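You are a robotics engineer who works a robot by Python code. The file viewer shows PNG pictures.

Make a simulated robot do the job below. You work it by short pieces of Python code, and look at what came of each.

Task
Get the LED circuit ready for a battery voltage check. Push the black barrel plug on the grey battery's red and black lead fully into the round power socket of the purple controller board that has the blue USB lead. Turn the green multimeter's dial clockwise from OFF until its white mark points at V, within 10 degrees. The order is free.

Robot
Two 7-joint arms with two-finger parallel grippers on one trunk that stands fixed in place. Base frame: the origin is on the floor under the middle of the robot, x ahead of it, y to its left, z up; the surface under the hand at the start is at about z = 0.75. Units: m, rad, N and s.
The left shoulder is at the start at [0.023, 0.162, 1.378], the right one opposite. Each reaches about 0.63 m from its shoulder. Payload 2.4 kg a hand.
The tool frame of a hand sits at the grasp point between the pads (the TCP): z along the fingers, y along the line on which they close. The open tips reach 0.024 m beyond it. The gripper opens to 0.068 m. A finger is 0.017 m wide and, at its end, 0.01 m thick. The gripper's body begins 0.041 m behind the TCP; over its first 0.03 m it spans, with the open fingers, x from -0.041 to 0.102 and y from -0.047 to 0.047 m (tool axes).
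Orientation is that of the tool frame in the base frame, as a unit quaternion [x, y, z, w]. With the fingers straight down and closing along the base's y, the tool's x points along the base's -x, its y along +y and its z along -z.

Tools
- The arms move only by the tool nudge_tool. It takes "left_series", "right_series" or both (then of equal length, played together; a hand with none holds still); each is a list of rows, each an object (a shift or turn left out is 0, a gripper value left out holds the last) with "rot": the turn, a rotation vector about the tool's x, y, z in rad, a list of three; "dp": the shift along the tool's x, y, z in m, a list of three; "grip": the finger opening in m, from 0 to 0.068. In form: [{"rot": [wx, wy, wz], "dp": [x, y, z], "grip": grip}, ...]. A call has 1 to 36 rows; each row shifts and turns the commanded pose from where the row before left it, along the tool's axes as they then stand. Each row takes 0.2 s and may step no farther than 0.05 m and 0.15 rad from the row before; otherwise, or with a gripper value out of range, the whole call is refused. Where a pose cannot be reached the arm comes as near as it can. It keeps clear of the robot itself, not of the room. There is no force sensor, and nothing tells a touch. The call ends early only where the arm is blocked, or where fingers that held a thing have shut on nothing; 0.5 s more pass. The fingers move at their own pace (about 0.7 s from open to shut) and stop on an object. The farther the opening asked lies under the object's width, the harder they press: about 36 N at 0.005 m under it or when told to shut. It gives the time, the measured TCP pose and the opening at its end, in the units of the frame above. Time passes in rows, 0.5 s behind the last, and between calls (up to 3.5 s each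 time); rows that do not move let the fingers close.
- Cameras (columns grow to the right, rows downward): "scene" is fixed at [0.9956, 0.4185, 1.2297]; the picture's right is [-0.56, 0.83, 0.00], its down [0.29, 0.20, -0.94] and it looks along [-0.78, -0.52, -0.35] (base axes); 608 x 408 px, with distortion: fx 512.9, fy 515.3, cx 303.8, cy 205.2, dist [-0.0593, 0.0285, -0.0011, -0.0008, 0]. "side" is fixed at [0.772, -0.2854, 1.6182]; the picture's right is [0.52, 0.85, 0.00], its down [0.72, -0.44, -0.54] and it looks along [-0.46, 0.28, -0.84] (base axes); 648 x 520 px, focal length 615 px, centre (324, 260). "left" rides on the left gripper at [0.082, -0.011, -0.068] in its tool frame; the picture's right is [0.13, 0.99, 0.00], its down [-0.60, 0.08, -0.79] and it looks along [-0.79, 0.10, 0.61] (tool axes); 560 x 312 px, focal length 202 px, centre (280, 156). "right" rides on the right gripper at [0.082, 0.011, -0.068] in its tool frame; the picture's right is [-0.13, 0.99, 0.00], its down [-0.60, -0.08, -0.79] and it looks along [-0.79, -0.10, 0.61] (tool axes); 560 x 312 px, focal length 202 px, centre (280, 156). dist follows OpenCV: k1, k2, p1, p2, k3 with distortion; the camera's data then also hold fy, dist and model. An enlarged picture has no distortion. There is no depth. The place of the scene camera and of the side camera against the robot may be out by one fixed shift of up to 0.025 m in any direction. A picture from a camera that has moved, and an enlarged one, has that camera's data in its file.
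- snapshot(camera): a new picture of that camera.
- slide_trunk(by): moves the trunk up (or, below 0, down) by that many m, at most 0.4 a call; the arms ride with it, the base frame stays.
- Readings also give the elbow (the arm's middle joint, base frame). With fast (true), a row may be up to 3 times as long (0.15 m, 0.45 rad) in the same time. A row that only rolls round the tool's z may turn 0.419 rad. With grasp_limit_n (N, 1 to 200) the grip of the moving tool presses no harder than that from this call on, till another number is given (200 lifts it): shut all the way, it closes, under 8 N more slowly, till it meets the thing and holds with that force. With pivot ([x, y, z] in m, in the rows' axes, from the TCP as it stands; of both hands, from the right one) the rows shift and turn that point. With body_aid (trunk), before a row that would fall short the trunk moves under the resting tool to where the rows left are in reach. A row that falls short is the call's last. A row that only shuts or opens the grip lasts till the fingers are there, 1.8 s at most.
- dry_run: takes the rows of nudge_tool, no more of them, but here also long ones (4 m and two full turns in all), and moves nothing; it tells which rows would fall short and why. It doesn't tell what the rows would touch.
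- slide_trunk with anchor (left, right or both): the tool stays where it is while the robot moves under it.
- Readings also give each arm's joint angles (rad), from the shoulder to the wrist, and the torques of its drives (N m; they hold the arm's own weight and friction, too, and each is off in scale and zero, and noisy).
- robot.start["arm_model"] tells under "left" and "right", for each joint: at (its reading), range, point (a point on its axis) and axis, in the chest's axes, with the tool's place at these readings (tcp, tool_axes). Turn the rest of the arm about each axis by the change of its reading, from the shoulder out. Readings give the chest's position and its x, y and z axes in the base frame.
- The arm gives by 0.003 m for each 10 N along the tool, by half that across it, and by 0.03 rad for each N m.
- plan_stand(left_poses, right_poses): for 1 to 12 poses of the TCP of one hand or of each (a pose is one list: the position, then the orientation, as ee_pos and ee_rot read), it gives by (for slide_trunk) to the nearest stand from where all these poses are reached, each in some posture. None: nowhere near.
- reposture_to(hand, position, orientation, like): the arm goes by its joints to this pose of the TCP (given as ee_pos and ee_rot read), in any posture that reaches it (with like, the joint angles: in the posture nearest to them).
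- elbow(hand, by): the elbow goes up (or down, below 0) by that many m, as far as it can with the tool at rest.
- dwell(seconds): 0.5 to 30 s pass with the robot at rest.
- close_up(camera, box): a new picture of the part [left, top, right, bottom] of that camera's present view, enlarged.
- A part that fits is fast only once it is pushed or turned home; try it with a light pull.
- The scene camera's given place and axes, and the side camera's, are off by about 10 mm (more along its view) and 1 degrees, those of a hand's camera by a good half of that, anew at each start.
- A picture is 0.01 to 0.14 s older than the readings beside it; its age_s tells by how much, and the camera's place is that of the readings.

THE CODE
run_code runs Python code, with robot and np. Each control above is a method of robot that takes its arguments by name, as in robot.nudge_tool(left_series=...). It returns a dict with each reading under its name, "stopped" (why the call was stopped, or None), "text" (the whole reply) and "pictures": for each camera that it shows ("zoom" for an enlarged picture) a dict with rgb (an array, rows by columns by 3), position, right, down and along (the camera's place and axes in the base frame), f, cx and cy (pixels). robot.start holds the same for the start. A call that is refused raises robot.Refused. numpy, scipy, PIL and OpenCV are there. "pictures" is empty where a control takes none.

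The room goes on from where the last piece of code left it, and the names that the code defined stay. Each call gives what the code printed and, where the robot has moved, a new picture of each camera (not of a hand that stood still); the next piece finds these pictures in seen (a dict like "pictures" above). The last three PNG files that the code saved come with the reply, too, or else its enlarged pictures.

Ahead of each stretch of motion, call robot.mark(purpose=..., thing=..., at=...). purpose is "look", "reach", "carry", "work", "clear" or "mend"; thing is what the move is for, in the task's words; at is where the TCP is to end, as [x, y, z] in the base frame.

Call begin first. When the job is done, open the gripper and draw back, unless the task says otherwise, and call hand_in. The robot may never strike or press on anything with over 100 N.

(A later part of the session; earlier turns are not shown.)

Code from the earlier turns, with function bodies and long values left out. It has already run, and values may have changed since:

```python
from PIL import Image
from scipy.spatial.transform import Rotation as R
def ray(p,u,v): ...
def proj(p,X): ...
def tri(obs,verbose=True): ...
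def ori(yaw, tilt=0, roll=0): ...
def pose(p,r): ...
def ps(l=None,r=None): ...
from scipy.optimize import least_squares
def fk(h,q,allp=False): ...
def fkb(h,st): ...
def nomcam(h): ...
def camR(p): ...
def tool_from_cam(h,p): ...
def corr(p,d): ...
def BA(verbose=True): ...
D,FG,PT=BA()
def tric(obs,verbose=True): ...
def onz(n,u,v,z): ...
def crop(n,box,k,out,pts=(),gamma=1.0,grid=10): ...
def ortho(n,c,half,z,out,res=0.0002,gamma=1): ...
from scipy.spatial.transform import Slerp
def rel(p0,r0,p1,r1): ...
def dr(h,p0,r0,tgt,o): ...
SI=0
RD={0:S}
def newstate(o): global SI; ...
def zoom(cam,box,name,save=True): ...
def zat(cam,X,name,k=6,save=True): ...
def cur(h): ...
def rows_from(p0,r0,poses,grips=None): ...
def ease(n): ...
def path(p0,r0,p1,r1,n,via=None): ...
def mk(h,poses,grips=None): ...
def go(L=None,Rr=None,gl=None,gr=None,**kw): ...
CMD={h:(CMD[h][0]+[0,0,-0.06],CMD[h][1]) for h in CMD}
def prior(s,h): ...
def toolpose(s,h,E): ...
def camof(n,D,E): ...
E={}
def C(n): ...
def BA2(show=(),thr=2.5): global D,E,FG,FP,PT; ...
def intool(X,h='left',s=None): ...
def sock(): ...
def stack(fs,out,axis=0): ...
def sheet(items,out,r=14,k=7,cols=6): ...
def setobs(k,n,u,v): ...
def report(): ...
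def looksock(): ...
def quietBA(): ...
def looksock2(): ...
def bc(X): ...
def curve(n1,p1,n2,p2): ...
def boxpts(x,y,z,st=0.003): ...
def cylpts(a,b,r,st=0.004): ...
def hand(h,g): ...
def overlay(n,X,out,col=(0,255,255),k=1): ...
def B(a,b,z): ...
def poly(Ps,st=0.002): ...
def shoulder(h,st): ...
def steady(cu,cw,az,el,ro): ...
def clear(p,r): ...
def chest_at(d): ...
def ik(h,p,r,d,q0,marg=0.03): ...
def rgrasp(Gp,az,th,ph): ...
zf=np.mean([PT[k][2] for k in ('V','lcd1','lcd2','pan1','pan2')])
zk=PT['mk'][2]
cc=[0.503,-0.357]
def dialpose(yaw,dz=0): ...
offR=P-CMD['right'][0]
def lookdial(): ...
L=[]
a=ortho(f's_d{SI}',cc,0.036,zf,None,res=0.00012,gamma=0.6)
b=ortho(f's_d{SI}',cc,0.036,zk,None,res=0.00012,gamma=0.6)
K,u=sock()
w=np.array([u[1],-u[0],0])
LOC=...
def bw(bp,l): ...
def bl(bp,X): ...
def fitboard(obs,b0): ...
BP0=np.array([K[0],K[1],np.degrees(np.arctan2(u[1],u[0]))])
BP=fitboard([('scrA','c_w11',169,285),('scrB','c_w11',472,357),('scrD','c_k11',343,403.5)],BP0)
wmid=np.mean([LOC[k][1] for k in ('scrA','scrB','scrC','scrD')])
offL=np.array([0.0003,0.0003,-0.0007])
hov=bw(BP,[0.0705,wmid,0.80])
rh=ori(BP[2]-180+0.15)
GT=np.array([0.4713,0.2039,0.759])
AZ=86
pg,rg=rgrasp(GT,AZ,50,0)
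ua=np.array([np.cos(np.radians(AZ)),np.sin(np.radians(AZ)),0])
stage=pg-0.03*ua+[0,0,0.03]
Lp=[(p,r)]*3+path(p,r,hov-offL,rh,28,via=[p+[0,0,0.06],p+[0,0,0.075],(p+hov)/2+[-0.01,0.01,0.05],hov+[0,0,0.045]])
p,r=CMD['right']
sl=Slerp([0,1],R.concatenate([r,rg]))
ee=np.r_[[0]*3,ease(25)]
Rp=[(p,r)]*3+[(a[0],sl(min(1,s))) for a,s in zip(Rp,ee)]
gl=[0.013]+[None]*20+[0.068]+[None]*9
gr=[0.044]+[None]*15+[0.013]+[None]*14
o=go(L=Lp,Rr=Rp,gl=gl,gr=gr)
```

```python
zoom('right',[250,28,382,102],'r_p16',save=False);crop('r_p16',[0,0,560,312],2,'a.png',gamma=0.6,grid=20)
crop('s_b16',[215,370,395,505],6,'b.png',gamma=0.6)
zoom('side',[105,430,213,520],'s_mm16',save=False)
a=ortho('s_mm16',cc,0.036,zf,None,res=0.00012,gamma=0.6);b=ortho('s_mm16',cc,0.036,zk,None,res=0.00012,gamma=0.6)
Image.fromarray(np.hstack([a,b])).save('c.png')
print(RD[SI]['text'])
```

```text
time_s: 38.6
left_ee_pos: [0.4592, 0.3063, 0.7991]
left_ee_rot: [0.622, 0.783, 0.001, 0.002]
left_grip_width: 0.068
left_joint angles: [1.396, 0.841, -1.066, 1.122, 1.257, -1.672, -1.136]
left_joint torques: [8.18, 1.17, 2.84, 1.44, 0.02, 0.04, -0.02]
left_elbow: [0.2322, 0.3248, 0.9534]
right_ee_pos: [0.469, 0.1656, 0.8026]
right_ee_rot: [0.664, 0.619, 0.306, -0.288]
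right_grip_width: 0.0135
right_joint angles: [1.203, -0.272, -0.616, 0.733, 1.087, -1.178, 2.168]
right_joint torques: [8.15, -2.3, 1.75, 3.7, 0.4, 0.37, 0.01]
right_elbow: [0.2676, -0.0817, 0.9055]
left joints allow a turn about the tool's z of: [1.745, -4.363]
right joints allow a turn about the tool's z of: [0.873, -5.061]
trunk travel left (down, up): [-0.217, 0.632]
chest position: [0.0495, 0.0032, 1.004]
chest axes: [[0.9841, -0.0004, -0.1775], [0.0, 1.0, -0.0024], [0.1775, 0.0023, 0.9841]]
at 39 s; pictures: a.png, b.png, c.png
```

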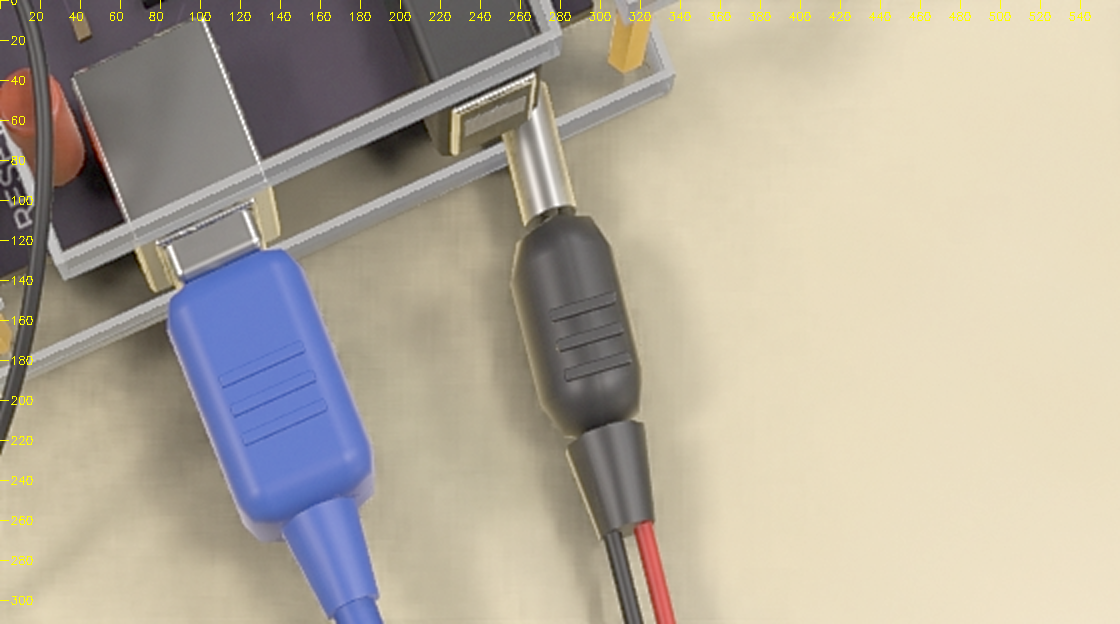

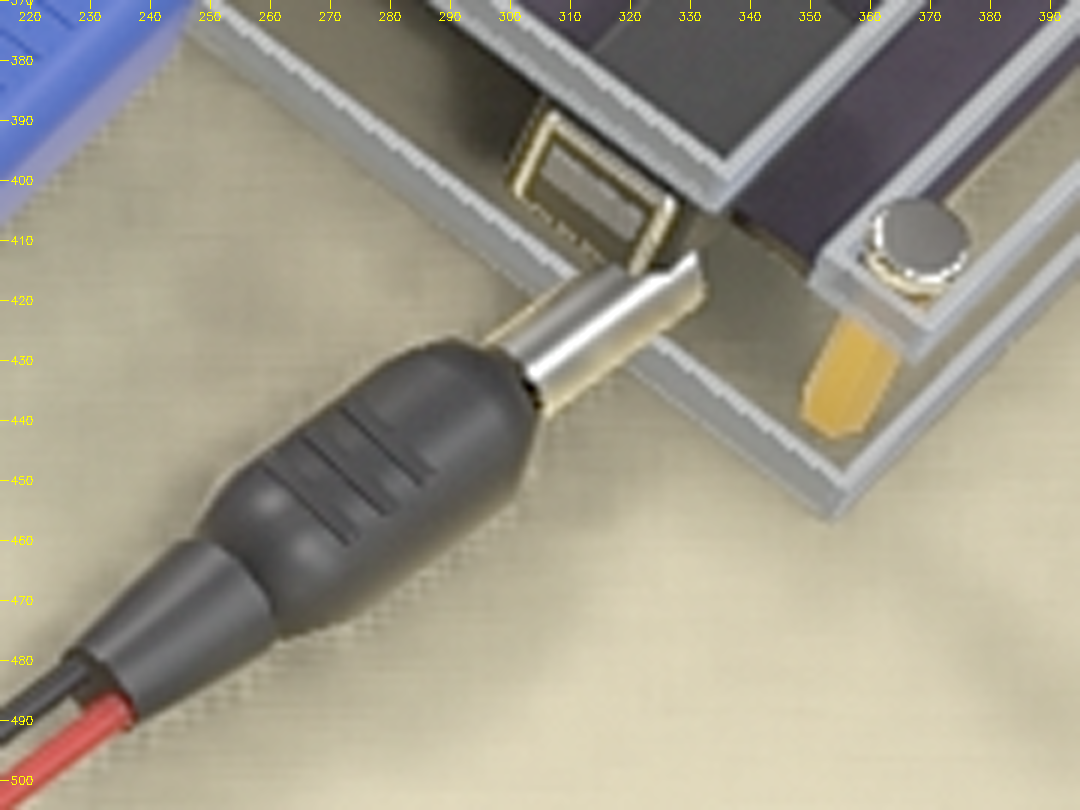

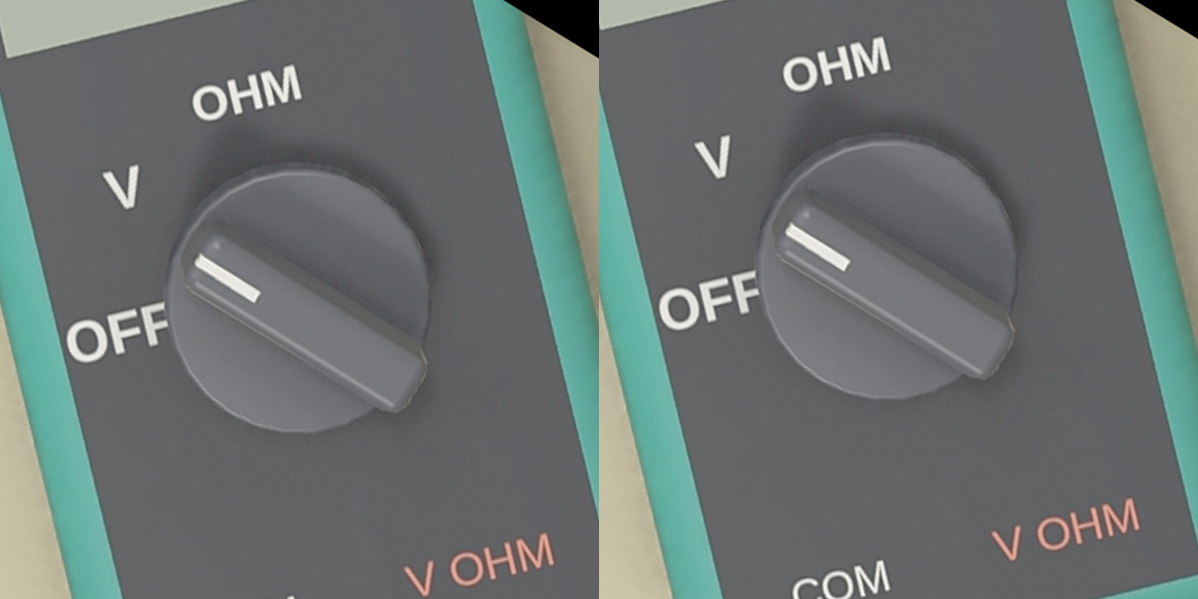

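```python
BP=fitboard([('scrA','s_b16',197.5,281),('scrB','s_b16',352.5,131.5),('scrC','s_b16',522,253),('scrD','s_b16',368,410),('lid','s_b16',335.8,399.3),('st1','s_b16',351.8,412),('scrA','c_k16',393.5,227)],BP)
def handfit(h,obs,s=None):
    # obs: (world point, picture, u, v): refine this rest's hand pose
    s=SI if s is None else s
    def f(e):
        E2={(s,h):e};return np.r_[np.concatenate([proj(camof(n,D,E2),X)-[a,b] for X,n,a,b in obs]),e[:3]/0.002,e[3:]/0.0015]
    q=least_squares(f,np.zeros(6),x_scale=0.001);E[(s,h)]=q.x;print(h,'hand',toolpose(s,h,E)[0],'minus cmd',toolpose(s,h,E)[0]-CMD[h][0],'res',q.fun[:-6].round(1))
for k in ('kTL','kTR','kBL','kBR'):LOC[k]=np.array([(PT[k]-K)@u,(PT[k]-K)@w,PT[k][2]])
lidL=onz('s_b16',212,307,0.7674);print(bl(BP,lidL))
handfit('right',[(bw(BP,LOC['kTL']),'r_p16',226.5,56.5),(bw(BP,LOC['kTR']),'r_p16',267,39),(bw(BP,LOC['kBL']),'r_p16',228,76),(bw(BP,LOC['lid']),'r_p16',281,17)])
nk=tric([('r_p16',275,109),('s_b16',300,433.5)]);tl=tric([('r_p16',313.5,266),('s_b16',231,485),('c_k16',181,364)])
print(bl(BP,nk),bl(BP,tl),np.degrees(np.arctan2(*(nk-tl)[[1,0]])))
print('usb body front',bl(BP,onz('r_p16',113,134,0.7645)),'edge',bl(BP,onz('r_p16',165,170,0.763)))
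print('pcb corner',bl(BP0,onz('l_k10a',389,159,0.756)),bl(BP0,onz('l_k9a',416,102,0.756)),bl(BP0,tric([('l_k9a',416,102),('s_board',336,431)])))
print('base corner',bl(BP,tric([('r_p16',337,38),('s_b16',355.5,451)])))
```

```text
board [  0.4921   0.2407 103.0912] res [-0.5 -0.   0.1 -0.6  0.9  0.  -0.3 -0.5  0.3  0.5 -0.1 -0.1 -0.5 -0. ]
[ -0.33 -37.43 767.4 ]
right hand [0.4686 0.1651 0.8023] minus cmd [ 0.0021  0.0018 -0.0004] res [ 1.3  0.2 -0.4 -0.7 -0.3  0.8 -0.5 -0.1]
[0.4961 0.2338 0.7543] [0.0, 0.0]
[0.499  0.2068 0.7542] [0.1, 0.1, 0.1]
[ -7.54   2.37 754.34] [-34.47  -1.01 754.19] 95.9299441343019
usb body front [ -4.67 -24.68 764.5 ] edge [-12.72 -18.97 763.  ]
[0.5025 0.2417 0.7574] [1.0, 1.0]
pcb corner [  5.34  12.01 756.  ] [  5.23  11.39 756.  ] [  5.75  10.06 757.43]
[0.5081 0.2442 0.7528] [0.1, 0.1]
base corner [ -0.19  16.32 752.85]
at 39 s; pictures: none, as the robot has not moved
```

```python
robot.mark(purpose='mend',thing='black barrel plug',at=[float(x) for x in toolpose(SI,'right',E)[0]])
o=robot.slide_trunk(by=-0.092,anchor='both');print(o['text']);newstate(o)
zoom('left',[195,70,385,176],f'l_b{SI}',save=False);crop(f'l_b{SI}',[0,0,560,200],2,'a.png',gamma=0.6,grid=20,pts=[bw(BP,LOC[k]) for k in ('scrB','scrC')])
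zoom('left',[205,68,298,120],f'l_b{SI}a',save=False);zoom('left',[280,75,373,127],f'l_b{SI}b',save=False)
for t in 'ab':crop(f'l_b{SI}{t}',[0,0,560,312],2,f't{t}.png',gamma=0.6,grid=20,pts=[bw(BP,LOC[k]) for k in ('scrB','scrC')])
stack(['ta.png','tb.png'],'a.png')
zoom('side',[450,210,558,300],f's_b{SI}',save=False);crop(f's_b{SI}',[270,70,590,320],3,'b.png',gamma=0.6,grid=20)
```

```text
time_s: 40.5
left_ee_pos: [0.4599, 0.3057, 0.8007]
left_ee_rot: [0.621, 0.784, 0.0, 0.002]
left_grip_width: 0.068
left_joint angles: [1.655, 0.904, -0.997, 1.258, 1.318, -1.944, -1.066]
left_joint torques: [7.5, 0.07, 2.94, 0.78, -0.07, 0.13, -0.08]
left_elbow: [0.2474, 0.3378, 0.8914]
right_ee_pos: [0.4681, 0.1637, 0.8042]
right_ee_rot: [0.665, 0.618, 0.308, -0.286]
right_grip_width: 0.0135
right_joint angles: [1.372, -0.215, -0.632, 1.084, 1.089, -1.384, 2.508]
right_joint torques: [7.84, -2.39, 2.45, 2.86, 0.39, 0.58, -0.04]
right_elbow: [0.3, -0.0961, 0.8283]
trunk travel left (down, up): [-0.125, 0.724]
chest position: [0.0682, 0.0016, 0.9134]
chest axes: [[0.9666, -0.0006, -0.2564], [0.0, 1.0, -0.0023], [0.2564, 0.0022, 0.9666]]
17 left cam-derived [0.4589 0.3066 0.8015] ypr [-76.87  -0.18   0.11] read [0.4599, 0.3057, 0.8007] fk [0.4569 0.3057 0.8039] grip 0.068 q [1.655, 0.904, -0.997, 1.258, 1.318, -1.944, -1.066] tq [7.5, 0.07, 2.94, 0.78, -0.07, 0.13, -0.08]
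17 right cam-derived [0.4679 0.1643 0.8049] ypr [-93.9   49.68   0.09] read [0.4681, 0.1637, 0.8042] fk [0.4648 0.164  0.8082] grip 0.0135 q [1.372, -0.215, -0.632, 1.084, 1.089, -1.384, 2.508] tq [7.84, -2.39, 2.45, 2.86, 0.39, 0.58, -0.04]
stopped None chest [0.0682, 0.0016, 0.9134] [0.9666, -0.0006, -0.2564]
at 40 s; pictures: scene, side, a.png, b.png
```

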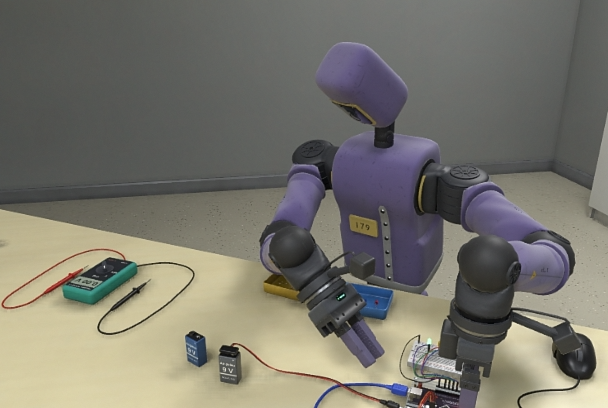

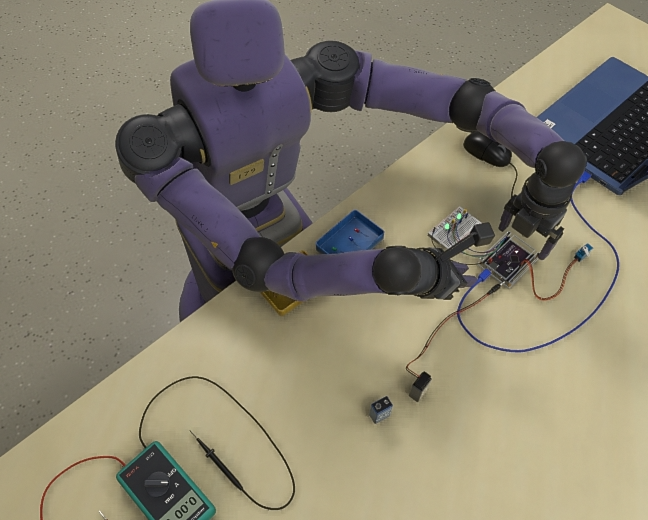

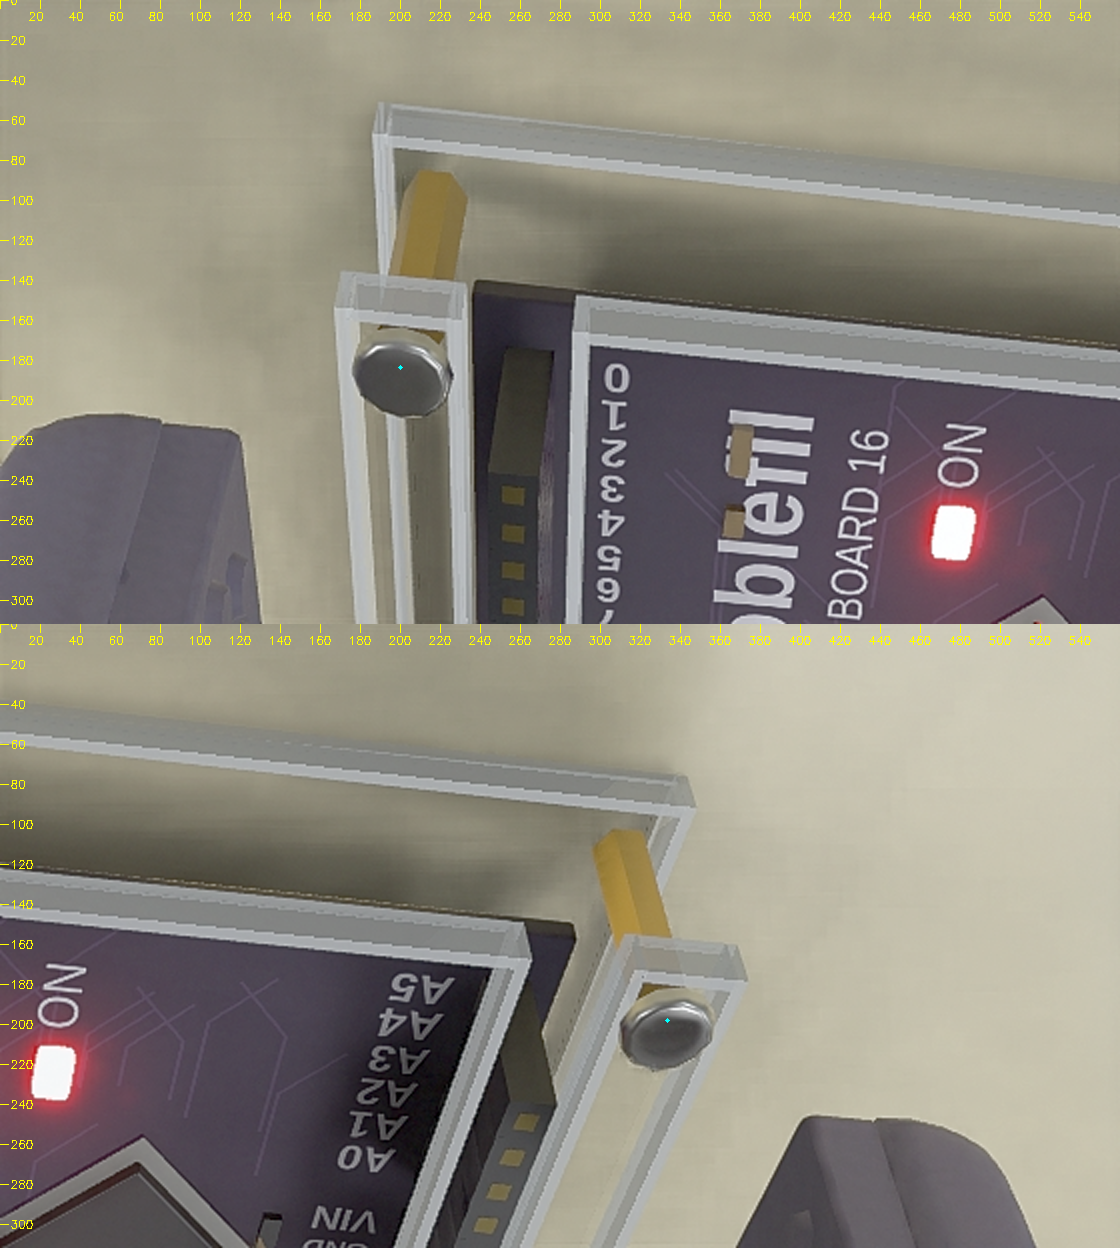

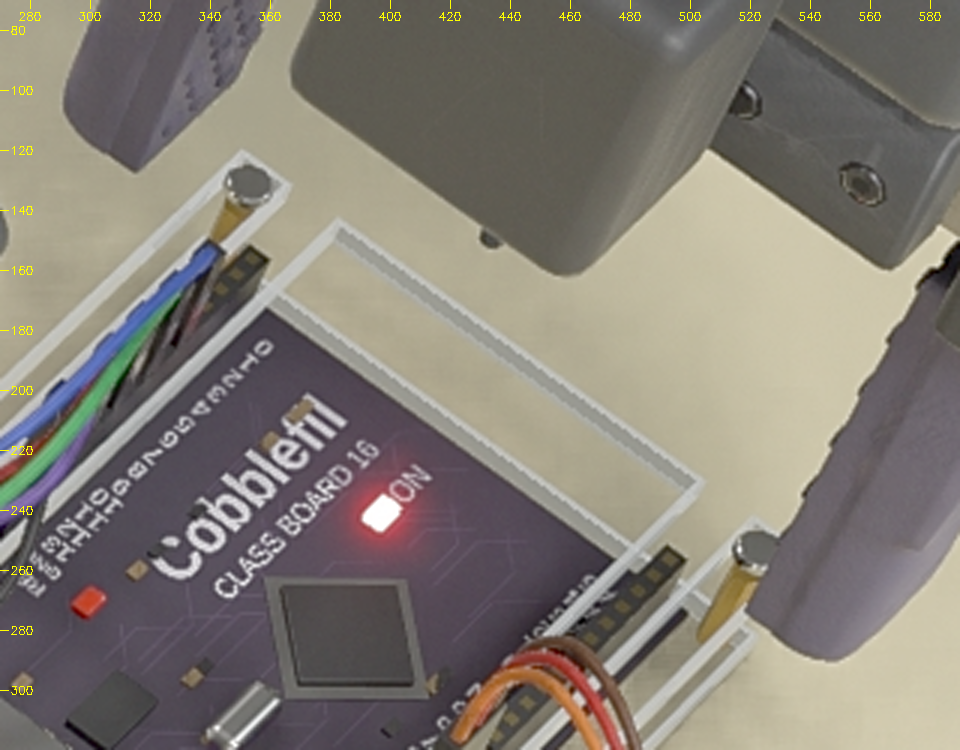

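```python
handfit('left',[(bw(BP,LOC['scrB']),'l_b17a',202,190.3),(bw(BP,LOC['scrC']),'l_b17b',333.3,206.3)])
P,A=toolpose(SI,'left',E);print(bl(BP,P+A@[0,0,0.024]),wmid)
e1=onz('l_b17a',167.5,154,0.7674);e2=onz('l_b17b',374,177.5,0.7674);print('edges in tool',intool(e1),intool(e2),bl(BP,e1),bl(BP,e2))
print('side view corners',proj(C('s_b17'),P+A@[-0.0082,-0.0348,0.0239]),proj(C('s_b17'),P+A@[-0.0082,0.0348,0.0239]))
print('hand view corners',proj(C('l_b17a'),P+A@[0.0082,-0.0348,0.0239]),proj(C('l_b17b'),P+A@[0.0082,0.0348,0.0239]))
```

```text
left hand [0.4591 0.3068 0.8009] minus cmd [-0.0013  0.002   0.0002] res [-0.1  0.8  0.1 -0.8]
[ 71.86 -17.15 776.87] -0.01614487971862292
edges in tool [ 0.0082 -0.0318  0.0334] [0.0085 0.0337 0.0335] [ 80.01 -48.92 767.4 ] [ 80.4  16.5 767.4]
side view corners [315.4729 126.7626] [518.0434 272.083 ]
hand view corners [119.3556 214.3613] [403.1278 244.7266]
at 40 s; pictures: none, as the robot has not moved
```

```python
p,r=CMD['left'];p1=p+r.apply([-0.001,0.0007,0.013])
robot.mark(purpose='mend',thing='purple controller board, to steady it for the barrel plug',at=[float(x) for x in bw(BP,[0.071,wmid,0.7765])])
o=go(L=path(p,r,p1,r,5,via=[p+r.apply([-0.001,0.0007,0.004])]))
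def lookL(b1=[205,80,298,132],b2=[280,88,373,140]):
    zoom('left',b1,f'l_b{SI}a',save=False);zoom('left',b2,f'l_b{SI}b',save=False)
    for t in 'ab':crop(f'l_b{SI}{t}',[0,0,560,312],2,f't{t}.png',gamma=0.6,grid=20,pts=[bw(BP,LOC[k]) for k in ('scrB','scrC')])
    stack(['ta.png','tb.png'],'a.png')
    zoom('side',[450,210,558,300],f's_b{SI}',save=False);crop(f's_b{SI}',[140,60,640,520],2,'b.png',gamma=0.6,grid=20,pts=[bw(BP,LOC[k]) for k in ('scrA','scrB','scrC','scrD')])
lookL()
```

```text
18 left cam-derived [0.4611 0.3043 0.7873] ypr [-76.83  -0.21  -0.03] read [0.4624, 0.3034, 0.7873] fk [0.4594 0.3041 0.7892] grip 0.068 q [1.658, 0.913, -1.07, 1.257, 1.349, -1.88, -1.058] tq [8.36, 0.32, 2.94, 0.83, 0.01, 0.03, -0.02]
18 right cam-derived [0.4671 0.1636 0.8037] ypr [-93.97  49.67   0.02] read [0.4681, 0.1654, 0.8043] fk [0.4649 0.164  0.8067] grip 0.0135 q [1.372, -0.215, -0.632, 1.08, 1.091, -1.384, 2.506] tq [7.44, -1.6, 2.22, 3.29, 0.35, 0.51, -0.02]
stopped None chest [0.0682, 0.0018, 0.9129] [0.9665, -0.0006, -0.2568]
cmd {'left': array([0.4613, 0.3041, 0.7877]), 'right': array([0.4665, 0.1633, 0.8027])}
at 42 s; pictures: scene, left, side, a.png, b.png
```

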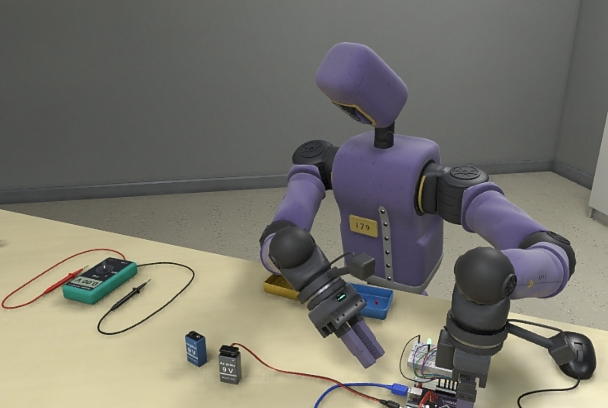

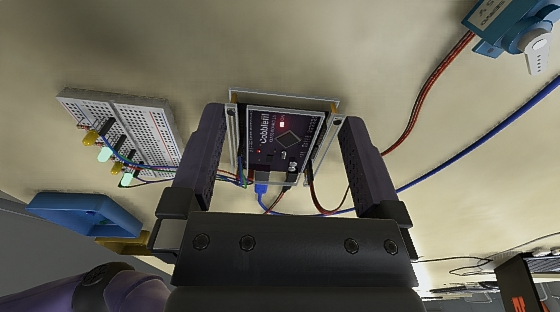

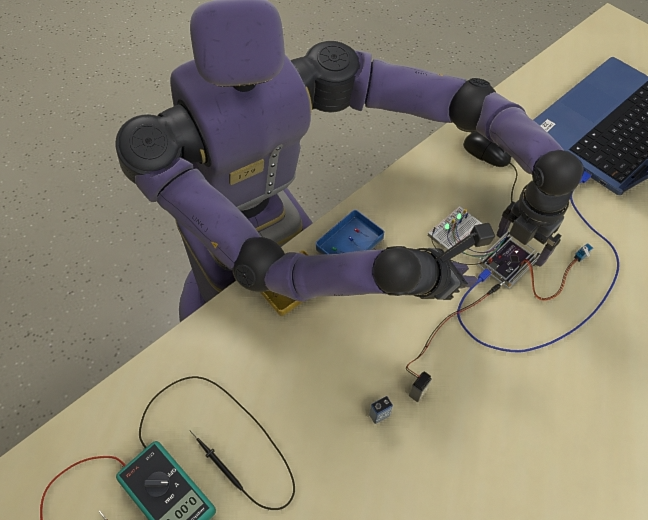

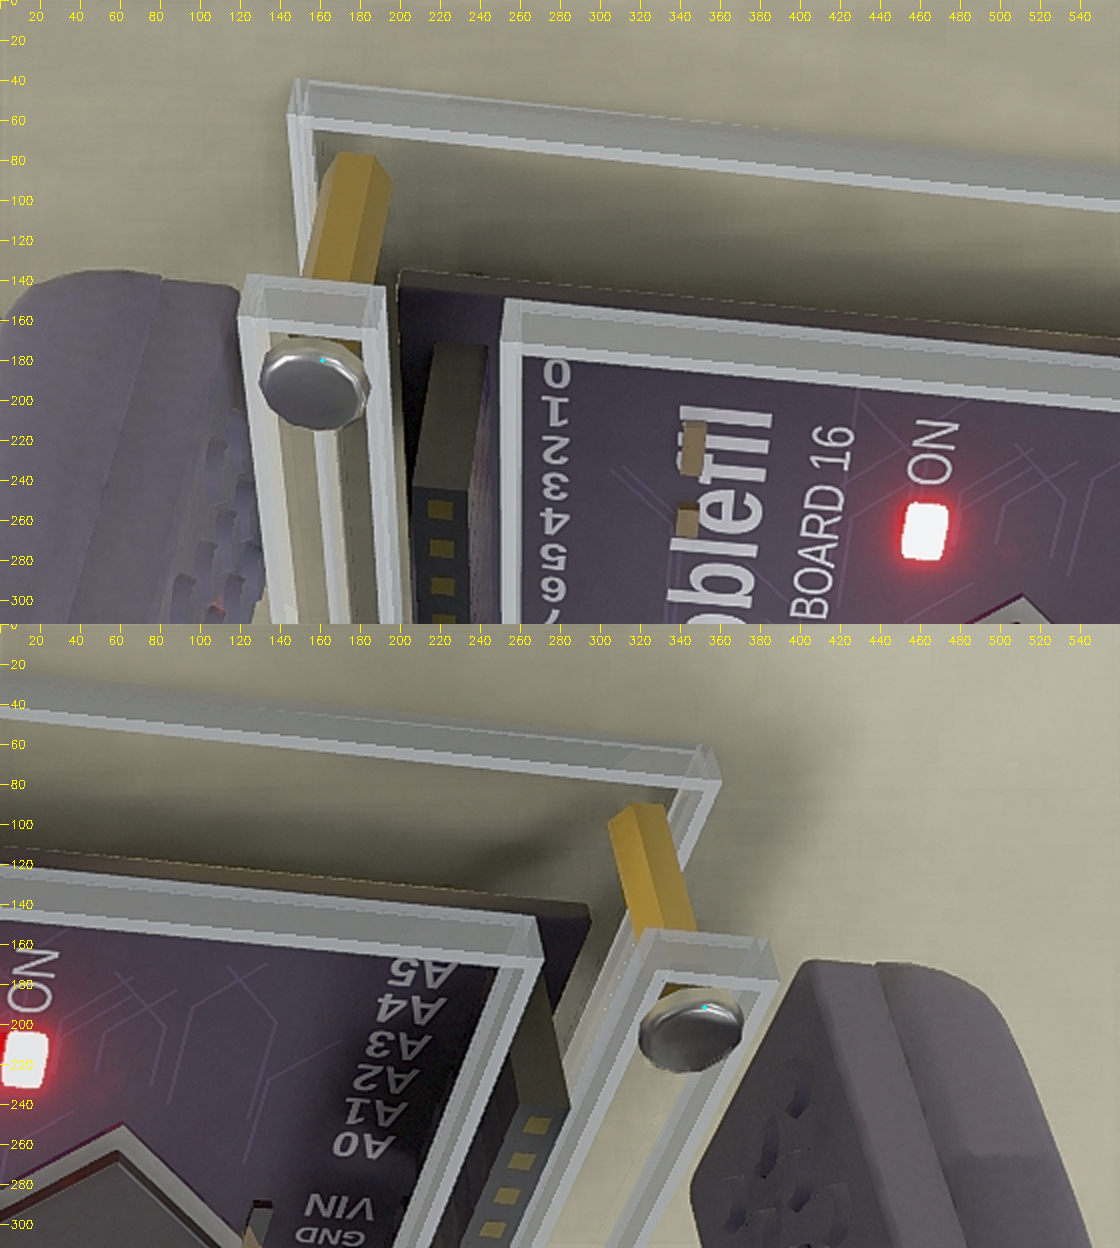

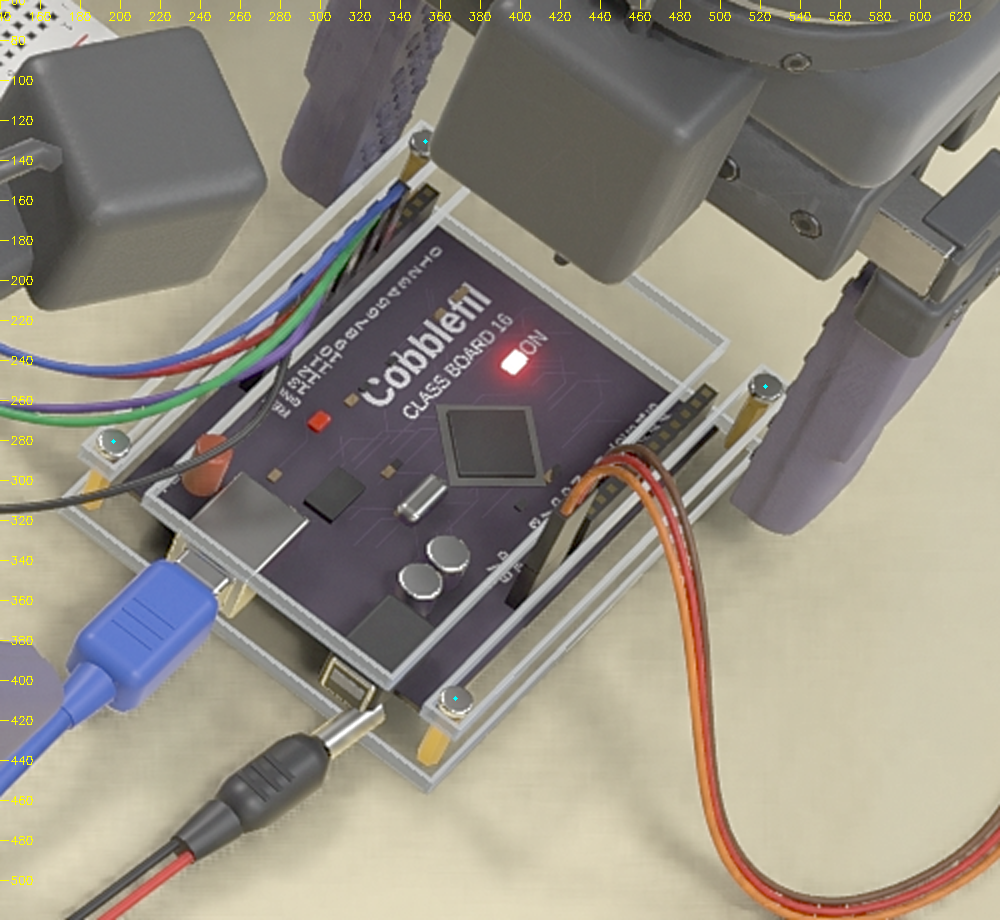

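```python
handfit('left',[(bw(BP,LOC['scrB']),'l_b18a',157,195),(bw(BP,LOC['scrC']),'l_b18b',345.5,206)])
P,A=toolpose(SI,'left',E);print(bl(BP,P+A@[0,0,0.024]))
dz=min(0.0118,(P[2]-0.024)-0.7521)
p,r=CMD['left'];p1=p+[0,0,-dz];L=path(p,r,p1,r,4);L+=[L[-1]]
o=go(L=L,gl=[None]*4+[0.058])
lookL([205,88,298,140],[280,96,373,148])
GP=nk+(tl-nk)/np.linalg.norm(tl-nk)*0.0105;print(GP)
def rg2(Gp,az,th,ph,dep=0.0034):
    # lowest fingertip corner lies dep under the plug's axis, at the grasp point
    ua=np.array([np.cos(np.radians(az)),np.sin(np.radians(az)),0]);rl=R.from_rotvec(-ua*np.radians(ph))
    r=rl*ori(az-180,-th)
    return Gp+rl.apply([0,0,-dep])-r.apply([-0.0085,0,0.024]),r
offR=np.array([0.0012,0.001,0.001])
qR=np.array(RD[SI]['right_joint angles'])
for th in (48,52):
  for ph in (0,5):
    for az in (72,76,80,84,88):
        pg,rg=rg2(GP,az,th,ph);q,e,el=ik('right',pg-[0.003,0,0],rg,0.465,qR,0.0)
        t=robot.dry_run(right_series=mk('right',[(pg+[0,0,0.015]-offR,rg),(pg-offR,rg)]))['text']
        print(th,ph,az,round(e,1),q.round(2),el.round(3),t[:90])
```

```text
left hand [0.4618 0.305  0.7866] minus cmd [ 0.0005  0.001  -0.0011] res [-0.   0.3  0.  -0.3]
[ 69.49 -14.94 762.58]
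19 left cam-derived [0.4625 0.3051 0.7755] ypr [-76.87  -0.2   -0.07] read [0.4628, 0.3056, 0.7753] fk [0.46   0.3049 0.7798] grip 0.0648 q [1.634, 0.916, -1.072, 1.257, 1.344, -1.855, -1.063] tq [8.14, 0.14, 3.05, 0.81, 0.04, 0.0, -0.03]
19 right cam-derived [0.4672 0.1636 0.8037] ypr [-93.97  49.67   0.02] read [0.4681, 0.1654, 0.8042] fk [0.4646 0.1641 0.8072] grip 0.0135 q [1.372, -0.215, -0.632, 1.082, 1.091, -1.384, 2.506] tq [7.35, -1.71, 2.2, 3.07, 0.34, 0.5, 0.0]
stopped None chest [0.0682, 0.0018, 0.9129] [0.9664, -0.0006, -0.2569]
cmd {'left': array([0.4613, 0.3041, 0.7772]), 'right': array([0.4665, 0.1633, 0.8027])}
[0.4972 0.2234 0.7543]
48 0 72 0.0 [ 1.48 -0.4  -0.77  0.66  1.   -1.05  2.63] [ 0.289 -0.053  0.856] every row is in reach
48 0 76 0.0 [ 1.58 -0.4  -0.93  0.51  1.29 -0.99  2.48] [ 0.291 -0.051  0.874] every row is in reach
48 0 80 2.6 [ 1.75 -0.4  -1.57  0.37  2.12 -0.88  2.28] [ 0.291 -0.046  0.895] right hand would fall short: row 2 (row 2: joint 2 at its end (1 is at the shoulder); shor
48 0 84 8.1 [ 1.75 -0.4  -1.57  0.34  2.18 -0.92  2.19] [ 0.291 -0.046  0.895] right hand would fall short: row 1, 2 (row 1: joint 2 at its end (1 is at the shoulder); s
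48 0 88 14.0 [ 1.75 -0.4  -1.57  0.32  2.22 -0.96  2.1 ] [ 0.291 -0.046  0.895] right hand would fall short: row 1, 2 (row 1: joint 2 at its end (1 is at the shoulder); s
48 5 72 0.0 [ 1.41 -0.4  -0.74  0.78  0.85 -1.07  2.65] [ 0.286 -0.055  0.842] every row is in reach
48 5 76 0.0 [ 1.46 -0.4  -0.75  0.68  0.96 -1.05  2.53] [ 0.288 -0.054  0.852] every row is in reach
48 5 80 0.0 [ 1.54 -0.4  -0.86  0.55  1.19 -1.02  2.39] [ 0.291 -0.052  0.868] every row is in reach
48 5 84 1.3 [ 1.75 -0.4  -1.57  0.37  2.12 -0.87  2.18] [ 0.291 -0.046  0.895] every row is in reach
48 5 88 6.7 [ 1.75 -0.4  -1.57  0.34  2.17 -0.91  2.08] [ 0.291 -0.046  0.895] right hand would fall short: row 1, 2 (row 1: joint 2 at its end (1 is at the shoulder); s
52 0 72 0.0 [ 1.38 -0.38 -0.69  0.77  0.92 -1.04  2.61] [ 0.286 -0.059  0.836] every row is in reach
52 0 76 0.0 [ 1.43 -0.4  -0.66  0.66  1.01 -1.05  2.46] [ 0.288 -0.055  0.847] every row is in reach
52 0 80 0.0 [ 1.55 -0.4  -0.83  0.47  1.33 -1.    2.31] [ 0.292 -0.052  0.87 ] every row is in reach
52 0 84 3.8 [ 1.73 -0.4  -1.57  0.31  2.26 -0.9   2.09] [ 0.291 -0.046  0.891] right hand would fall short: row 1, 2 (row 1: joint 2 at its end (1 is at the shoulder); s
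52 0 88 10.3 [ 1.73 -0.4  -1.57  0.29  2.31 -0.94  2.01] [ 0.291 -0.046  0.89 ] right hand would fall short: row 1, 2 (row 1: joint 2 at its end (1 is at the shoulder); s
52 5 72 0.0 [ 1.34 -0.36 -0.73  0.87  0.84 -1.03  2.63] [ 0.284 -0.062  0.827] every row is in reach
52 5 76 0.0 [ 1.38 -0.37 -0.7   0.78  0.93 -1.04  2.5 ] [ 0.286 -0.06   0.835] every row is in reach
52 5 80 0.0 [ 1.43 -0.4  -0.67  0.67  1.02 -1.05  2.36] [ 0.288 -0.056  0.846] every row is in reach
52 5 84 0.0 [ 1.54 -0.4  -0.8   0.49  1.29 -1.01  2.2 ] [ 0.291 -0.053  0.867] every row is in reach
52 5 88 3.4 [ 1.73 -0.4  -1.57  0.31  2.27 -0.9   1.98] [ 0.291 -0.046  0.89 ] right hand would fall short: row 1, 2 (row 1: joint 2 at its end (1 is at the shoulder); s
at 44 s; pictures: scene, left, side, a.png, b.png
```

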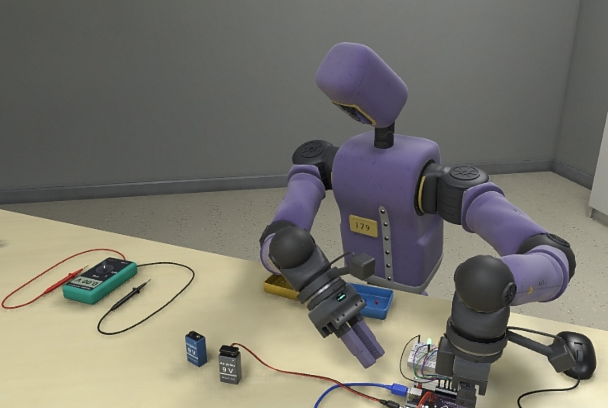

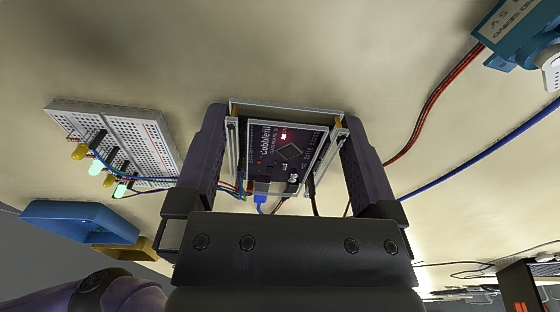

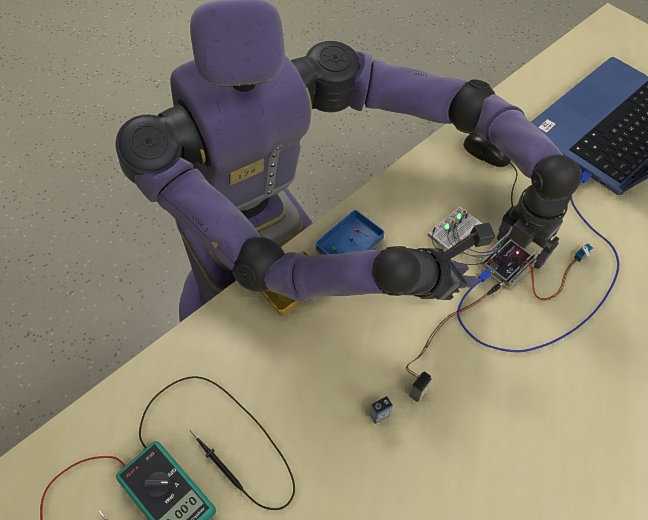

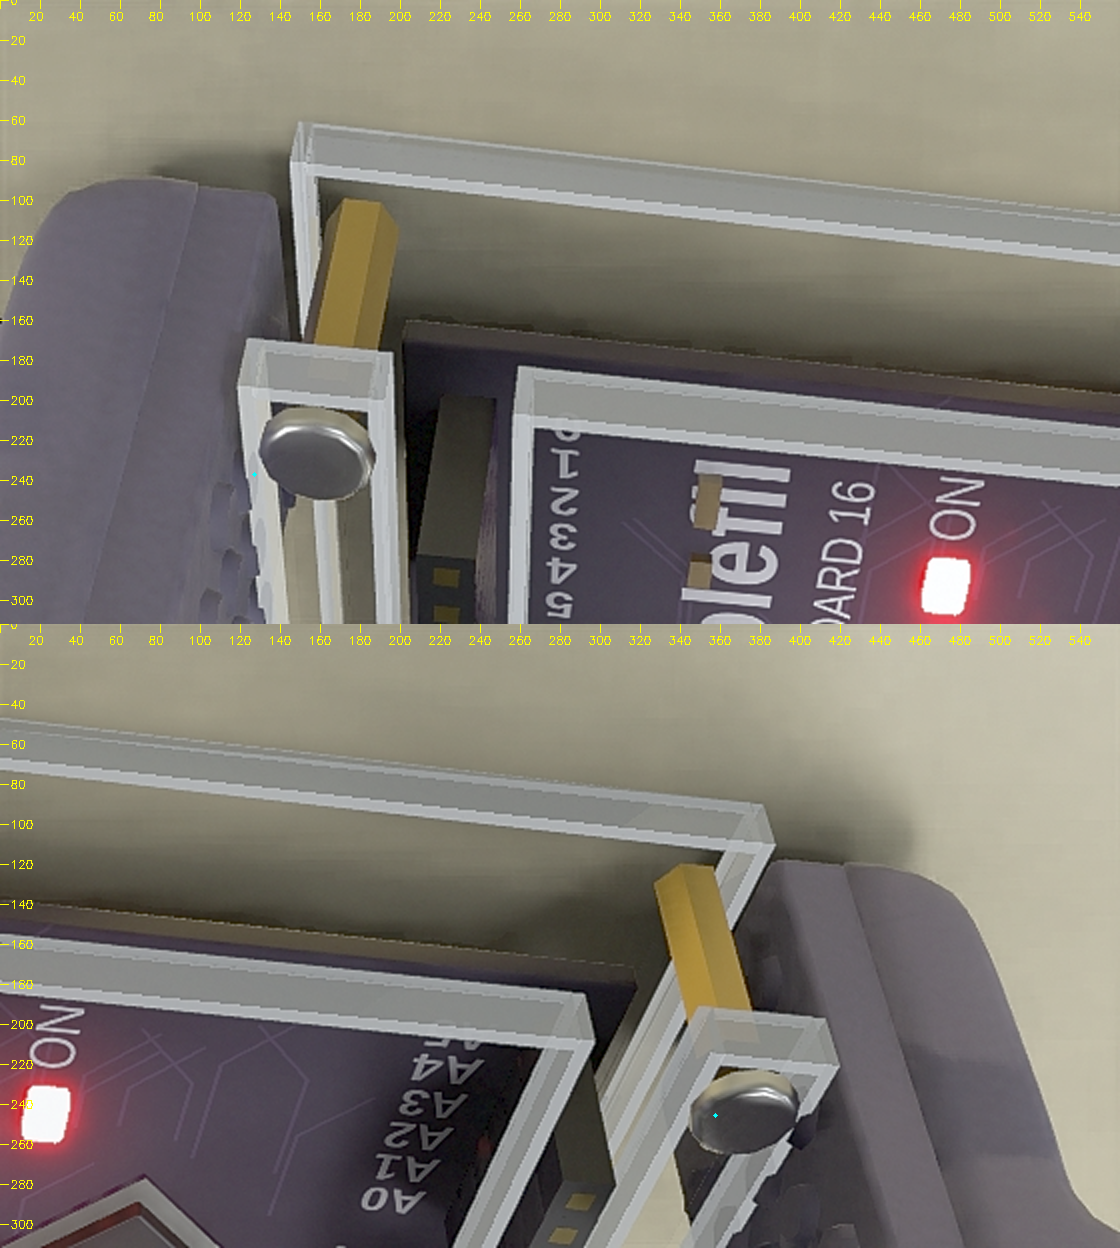

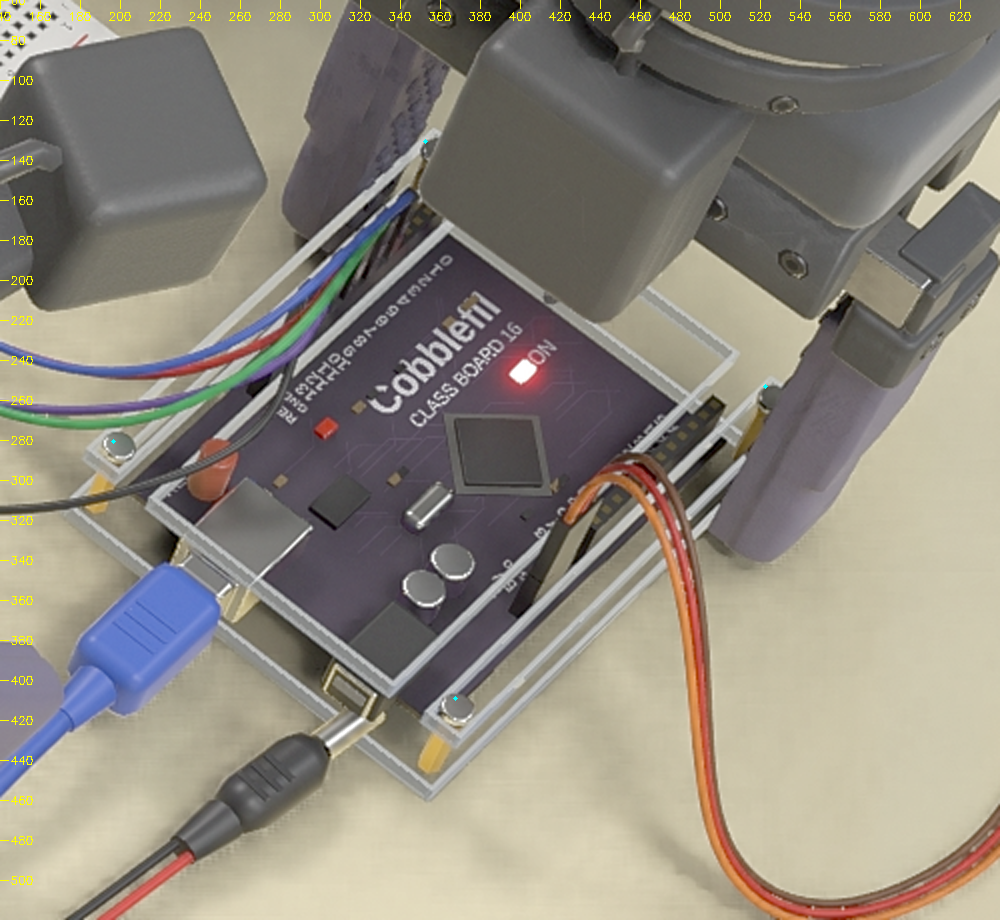

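```python
BP=fitboard([('scrA','s_b19',199.5,283),('scrD','s_b19',368.5,413.5),('cap1','s_b19',352,354),('cap2','s_b19',366.3,341)],BP)
def boardmove(b0,b1,n,p,r,dz=0):
    out=[]
    for s in ease(n):
        b=np.array(b0)+s*(np.array(b1)-b0);dr=R.from_euler('z',b[2]-b0[2],degrees=True)
        out.append((np.array([b[0],b[1],dz*s])+dr.apply(p-[b0[0],b0[1],0]),dr*r))
    return out
B1=np.array([0.4755,0.2445,90.0])
Lp=boardmove(BP,B1,12,*CMD['left'])
pg,rg=rg2(GP,79,52,3);pa=pg+[0,0,0.012]
Rp=path(*CMD['right'],pa-offR,rg,12,via=[pa+[-0.004,-0.012,0.018]])
robot.mark(purpose='mend',thing='black barrel plug',at=[float(x) for x in pg])
o=go(L=Lp,Rr=Rp,gr=[0.02]+[None]*11)
def lookR(box=[225,62,357,136]):
    s=SI;print('elbow',RD[s]['right_elbow'])
    zoom('right',box,f'r_p{s}',save=False);crop(f'r_p{s}',[0,0,560,312],2,'a.png',gamma=0.6,grid=20)
    zoom('side',[440,225,548,315],f's_b{s}',save=False);crop(f's_b{s}',[170,150,470,450],4,'b.png',gamma=0.6,grid=20)
    zoom('scene',[350,340,451,408],f'c_k{s}',save=False);crop(f'c_k{s}',[160,160,460,410],4,'c.png',gamma=0.6,grid=20)
if o:lookR()
```

```text
board [  0.4932   0.2401 102.1522] res [ 0.2  0.   0.   0.2  0.   0.2 -0.3 -0.4]
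20 left cam-derived [0.458  0.3135 0.7769] ypr [-88.88  -0.11  -0.01] read [0.4601, 0.3131, 0.7762] fk [0.4554 0.3138 0.7785] grip 0.0648 q [1.634, 0.942, -1.073, 1.267, 1.351, -1.855, -1.285] tq [8.04, 0.51, 3.16, 0.93, 0.05, 0.01, -0.02]
20 right cam-derived [0.4949 0.2126 0.7836] ypr [-96.96  51.4    4.8 ] read [0.4945, 0.2113, 0.7828] fk [0.4907 0.2114 0.7851] grip 0.02 q [1.475, -0.37, -0.71, 0.705, 1.068, -1.082, 2.442] tq [8.39, -1.5, 2.21, 3.3, 0.33, 0.51, -0.04]
stopped None chest [0.0677, 0.0034, 0.9109] [0.9663, -0.0007, -0.2576]
cmd {'left': array([0.4578, 0.3137, 0.7772]), 'right': array([0.4925, 0.2091, 0.7833])}
elbow [0.2927, -0.0614, 0.852]
at 47 s; pictures: scene, right, left, side, a.png, b.png, c.png
```

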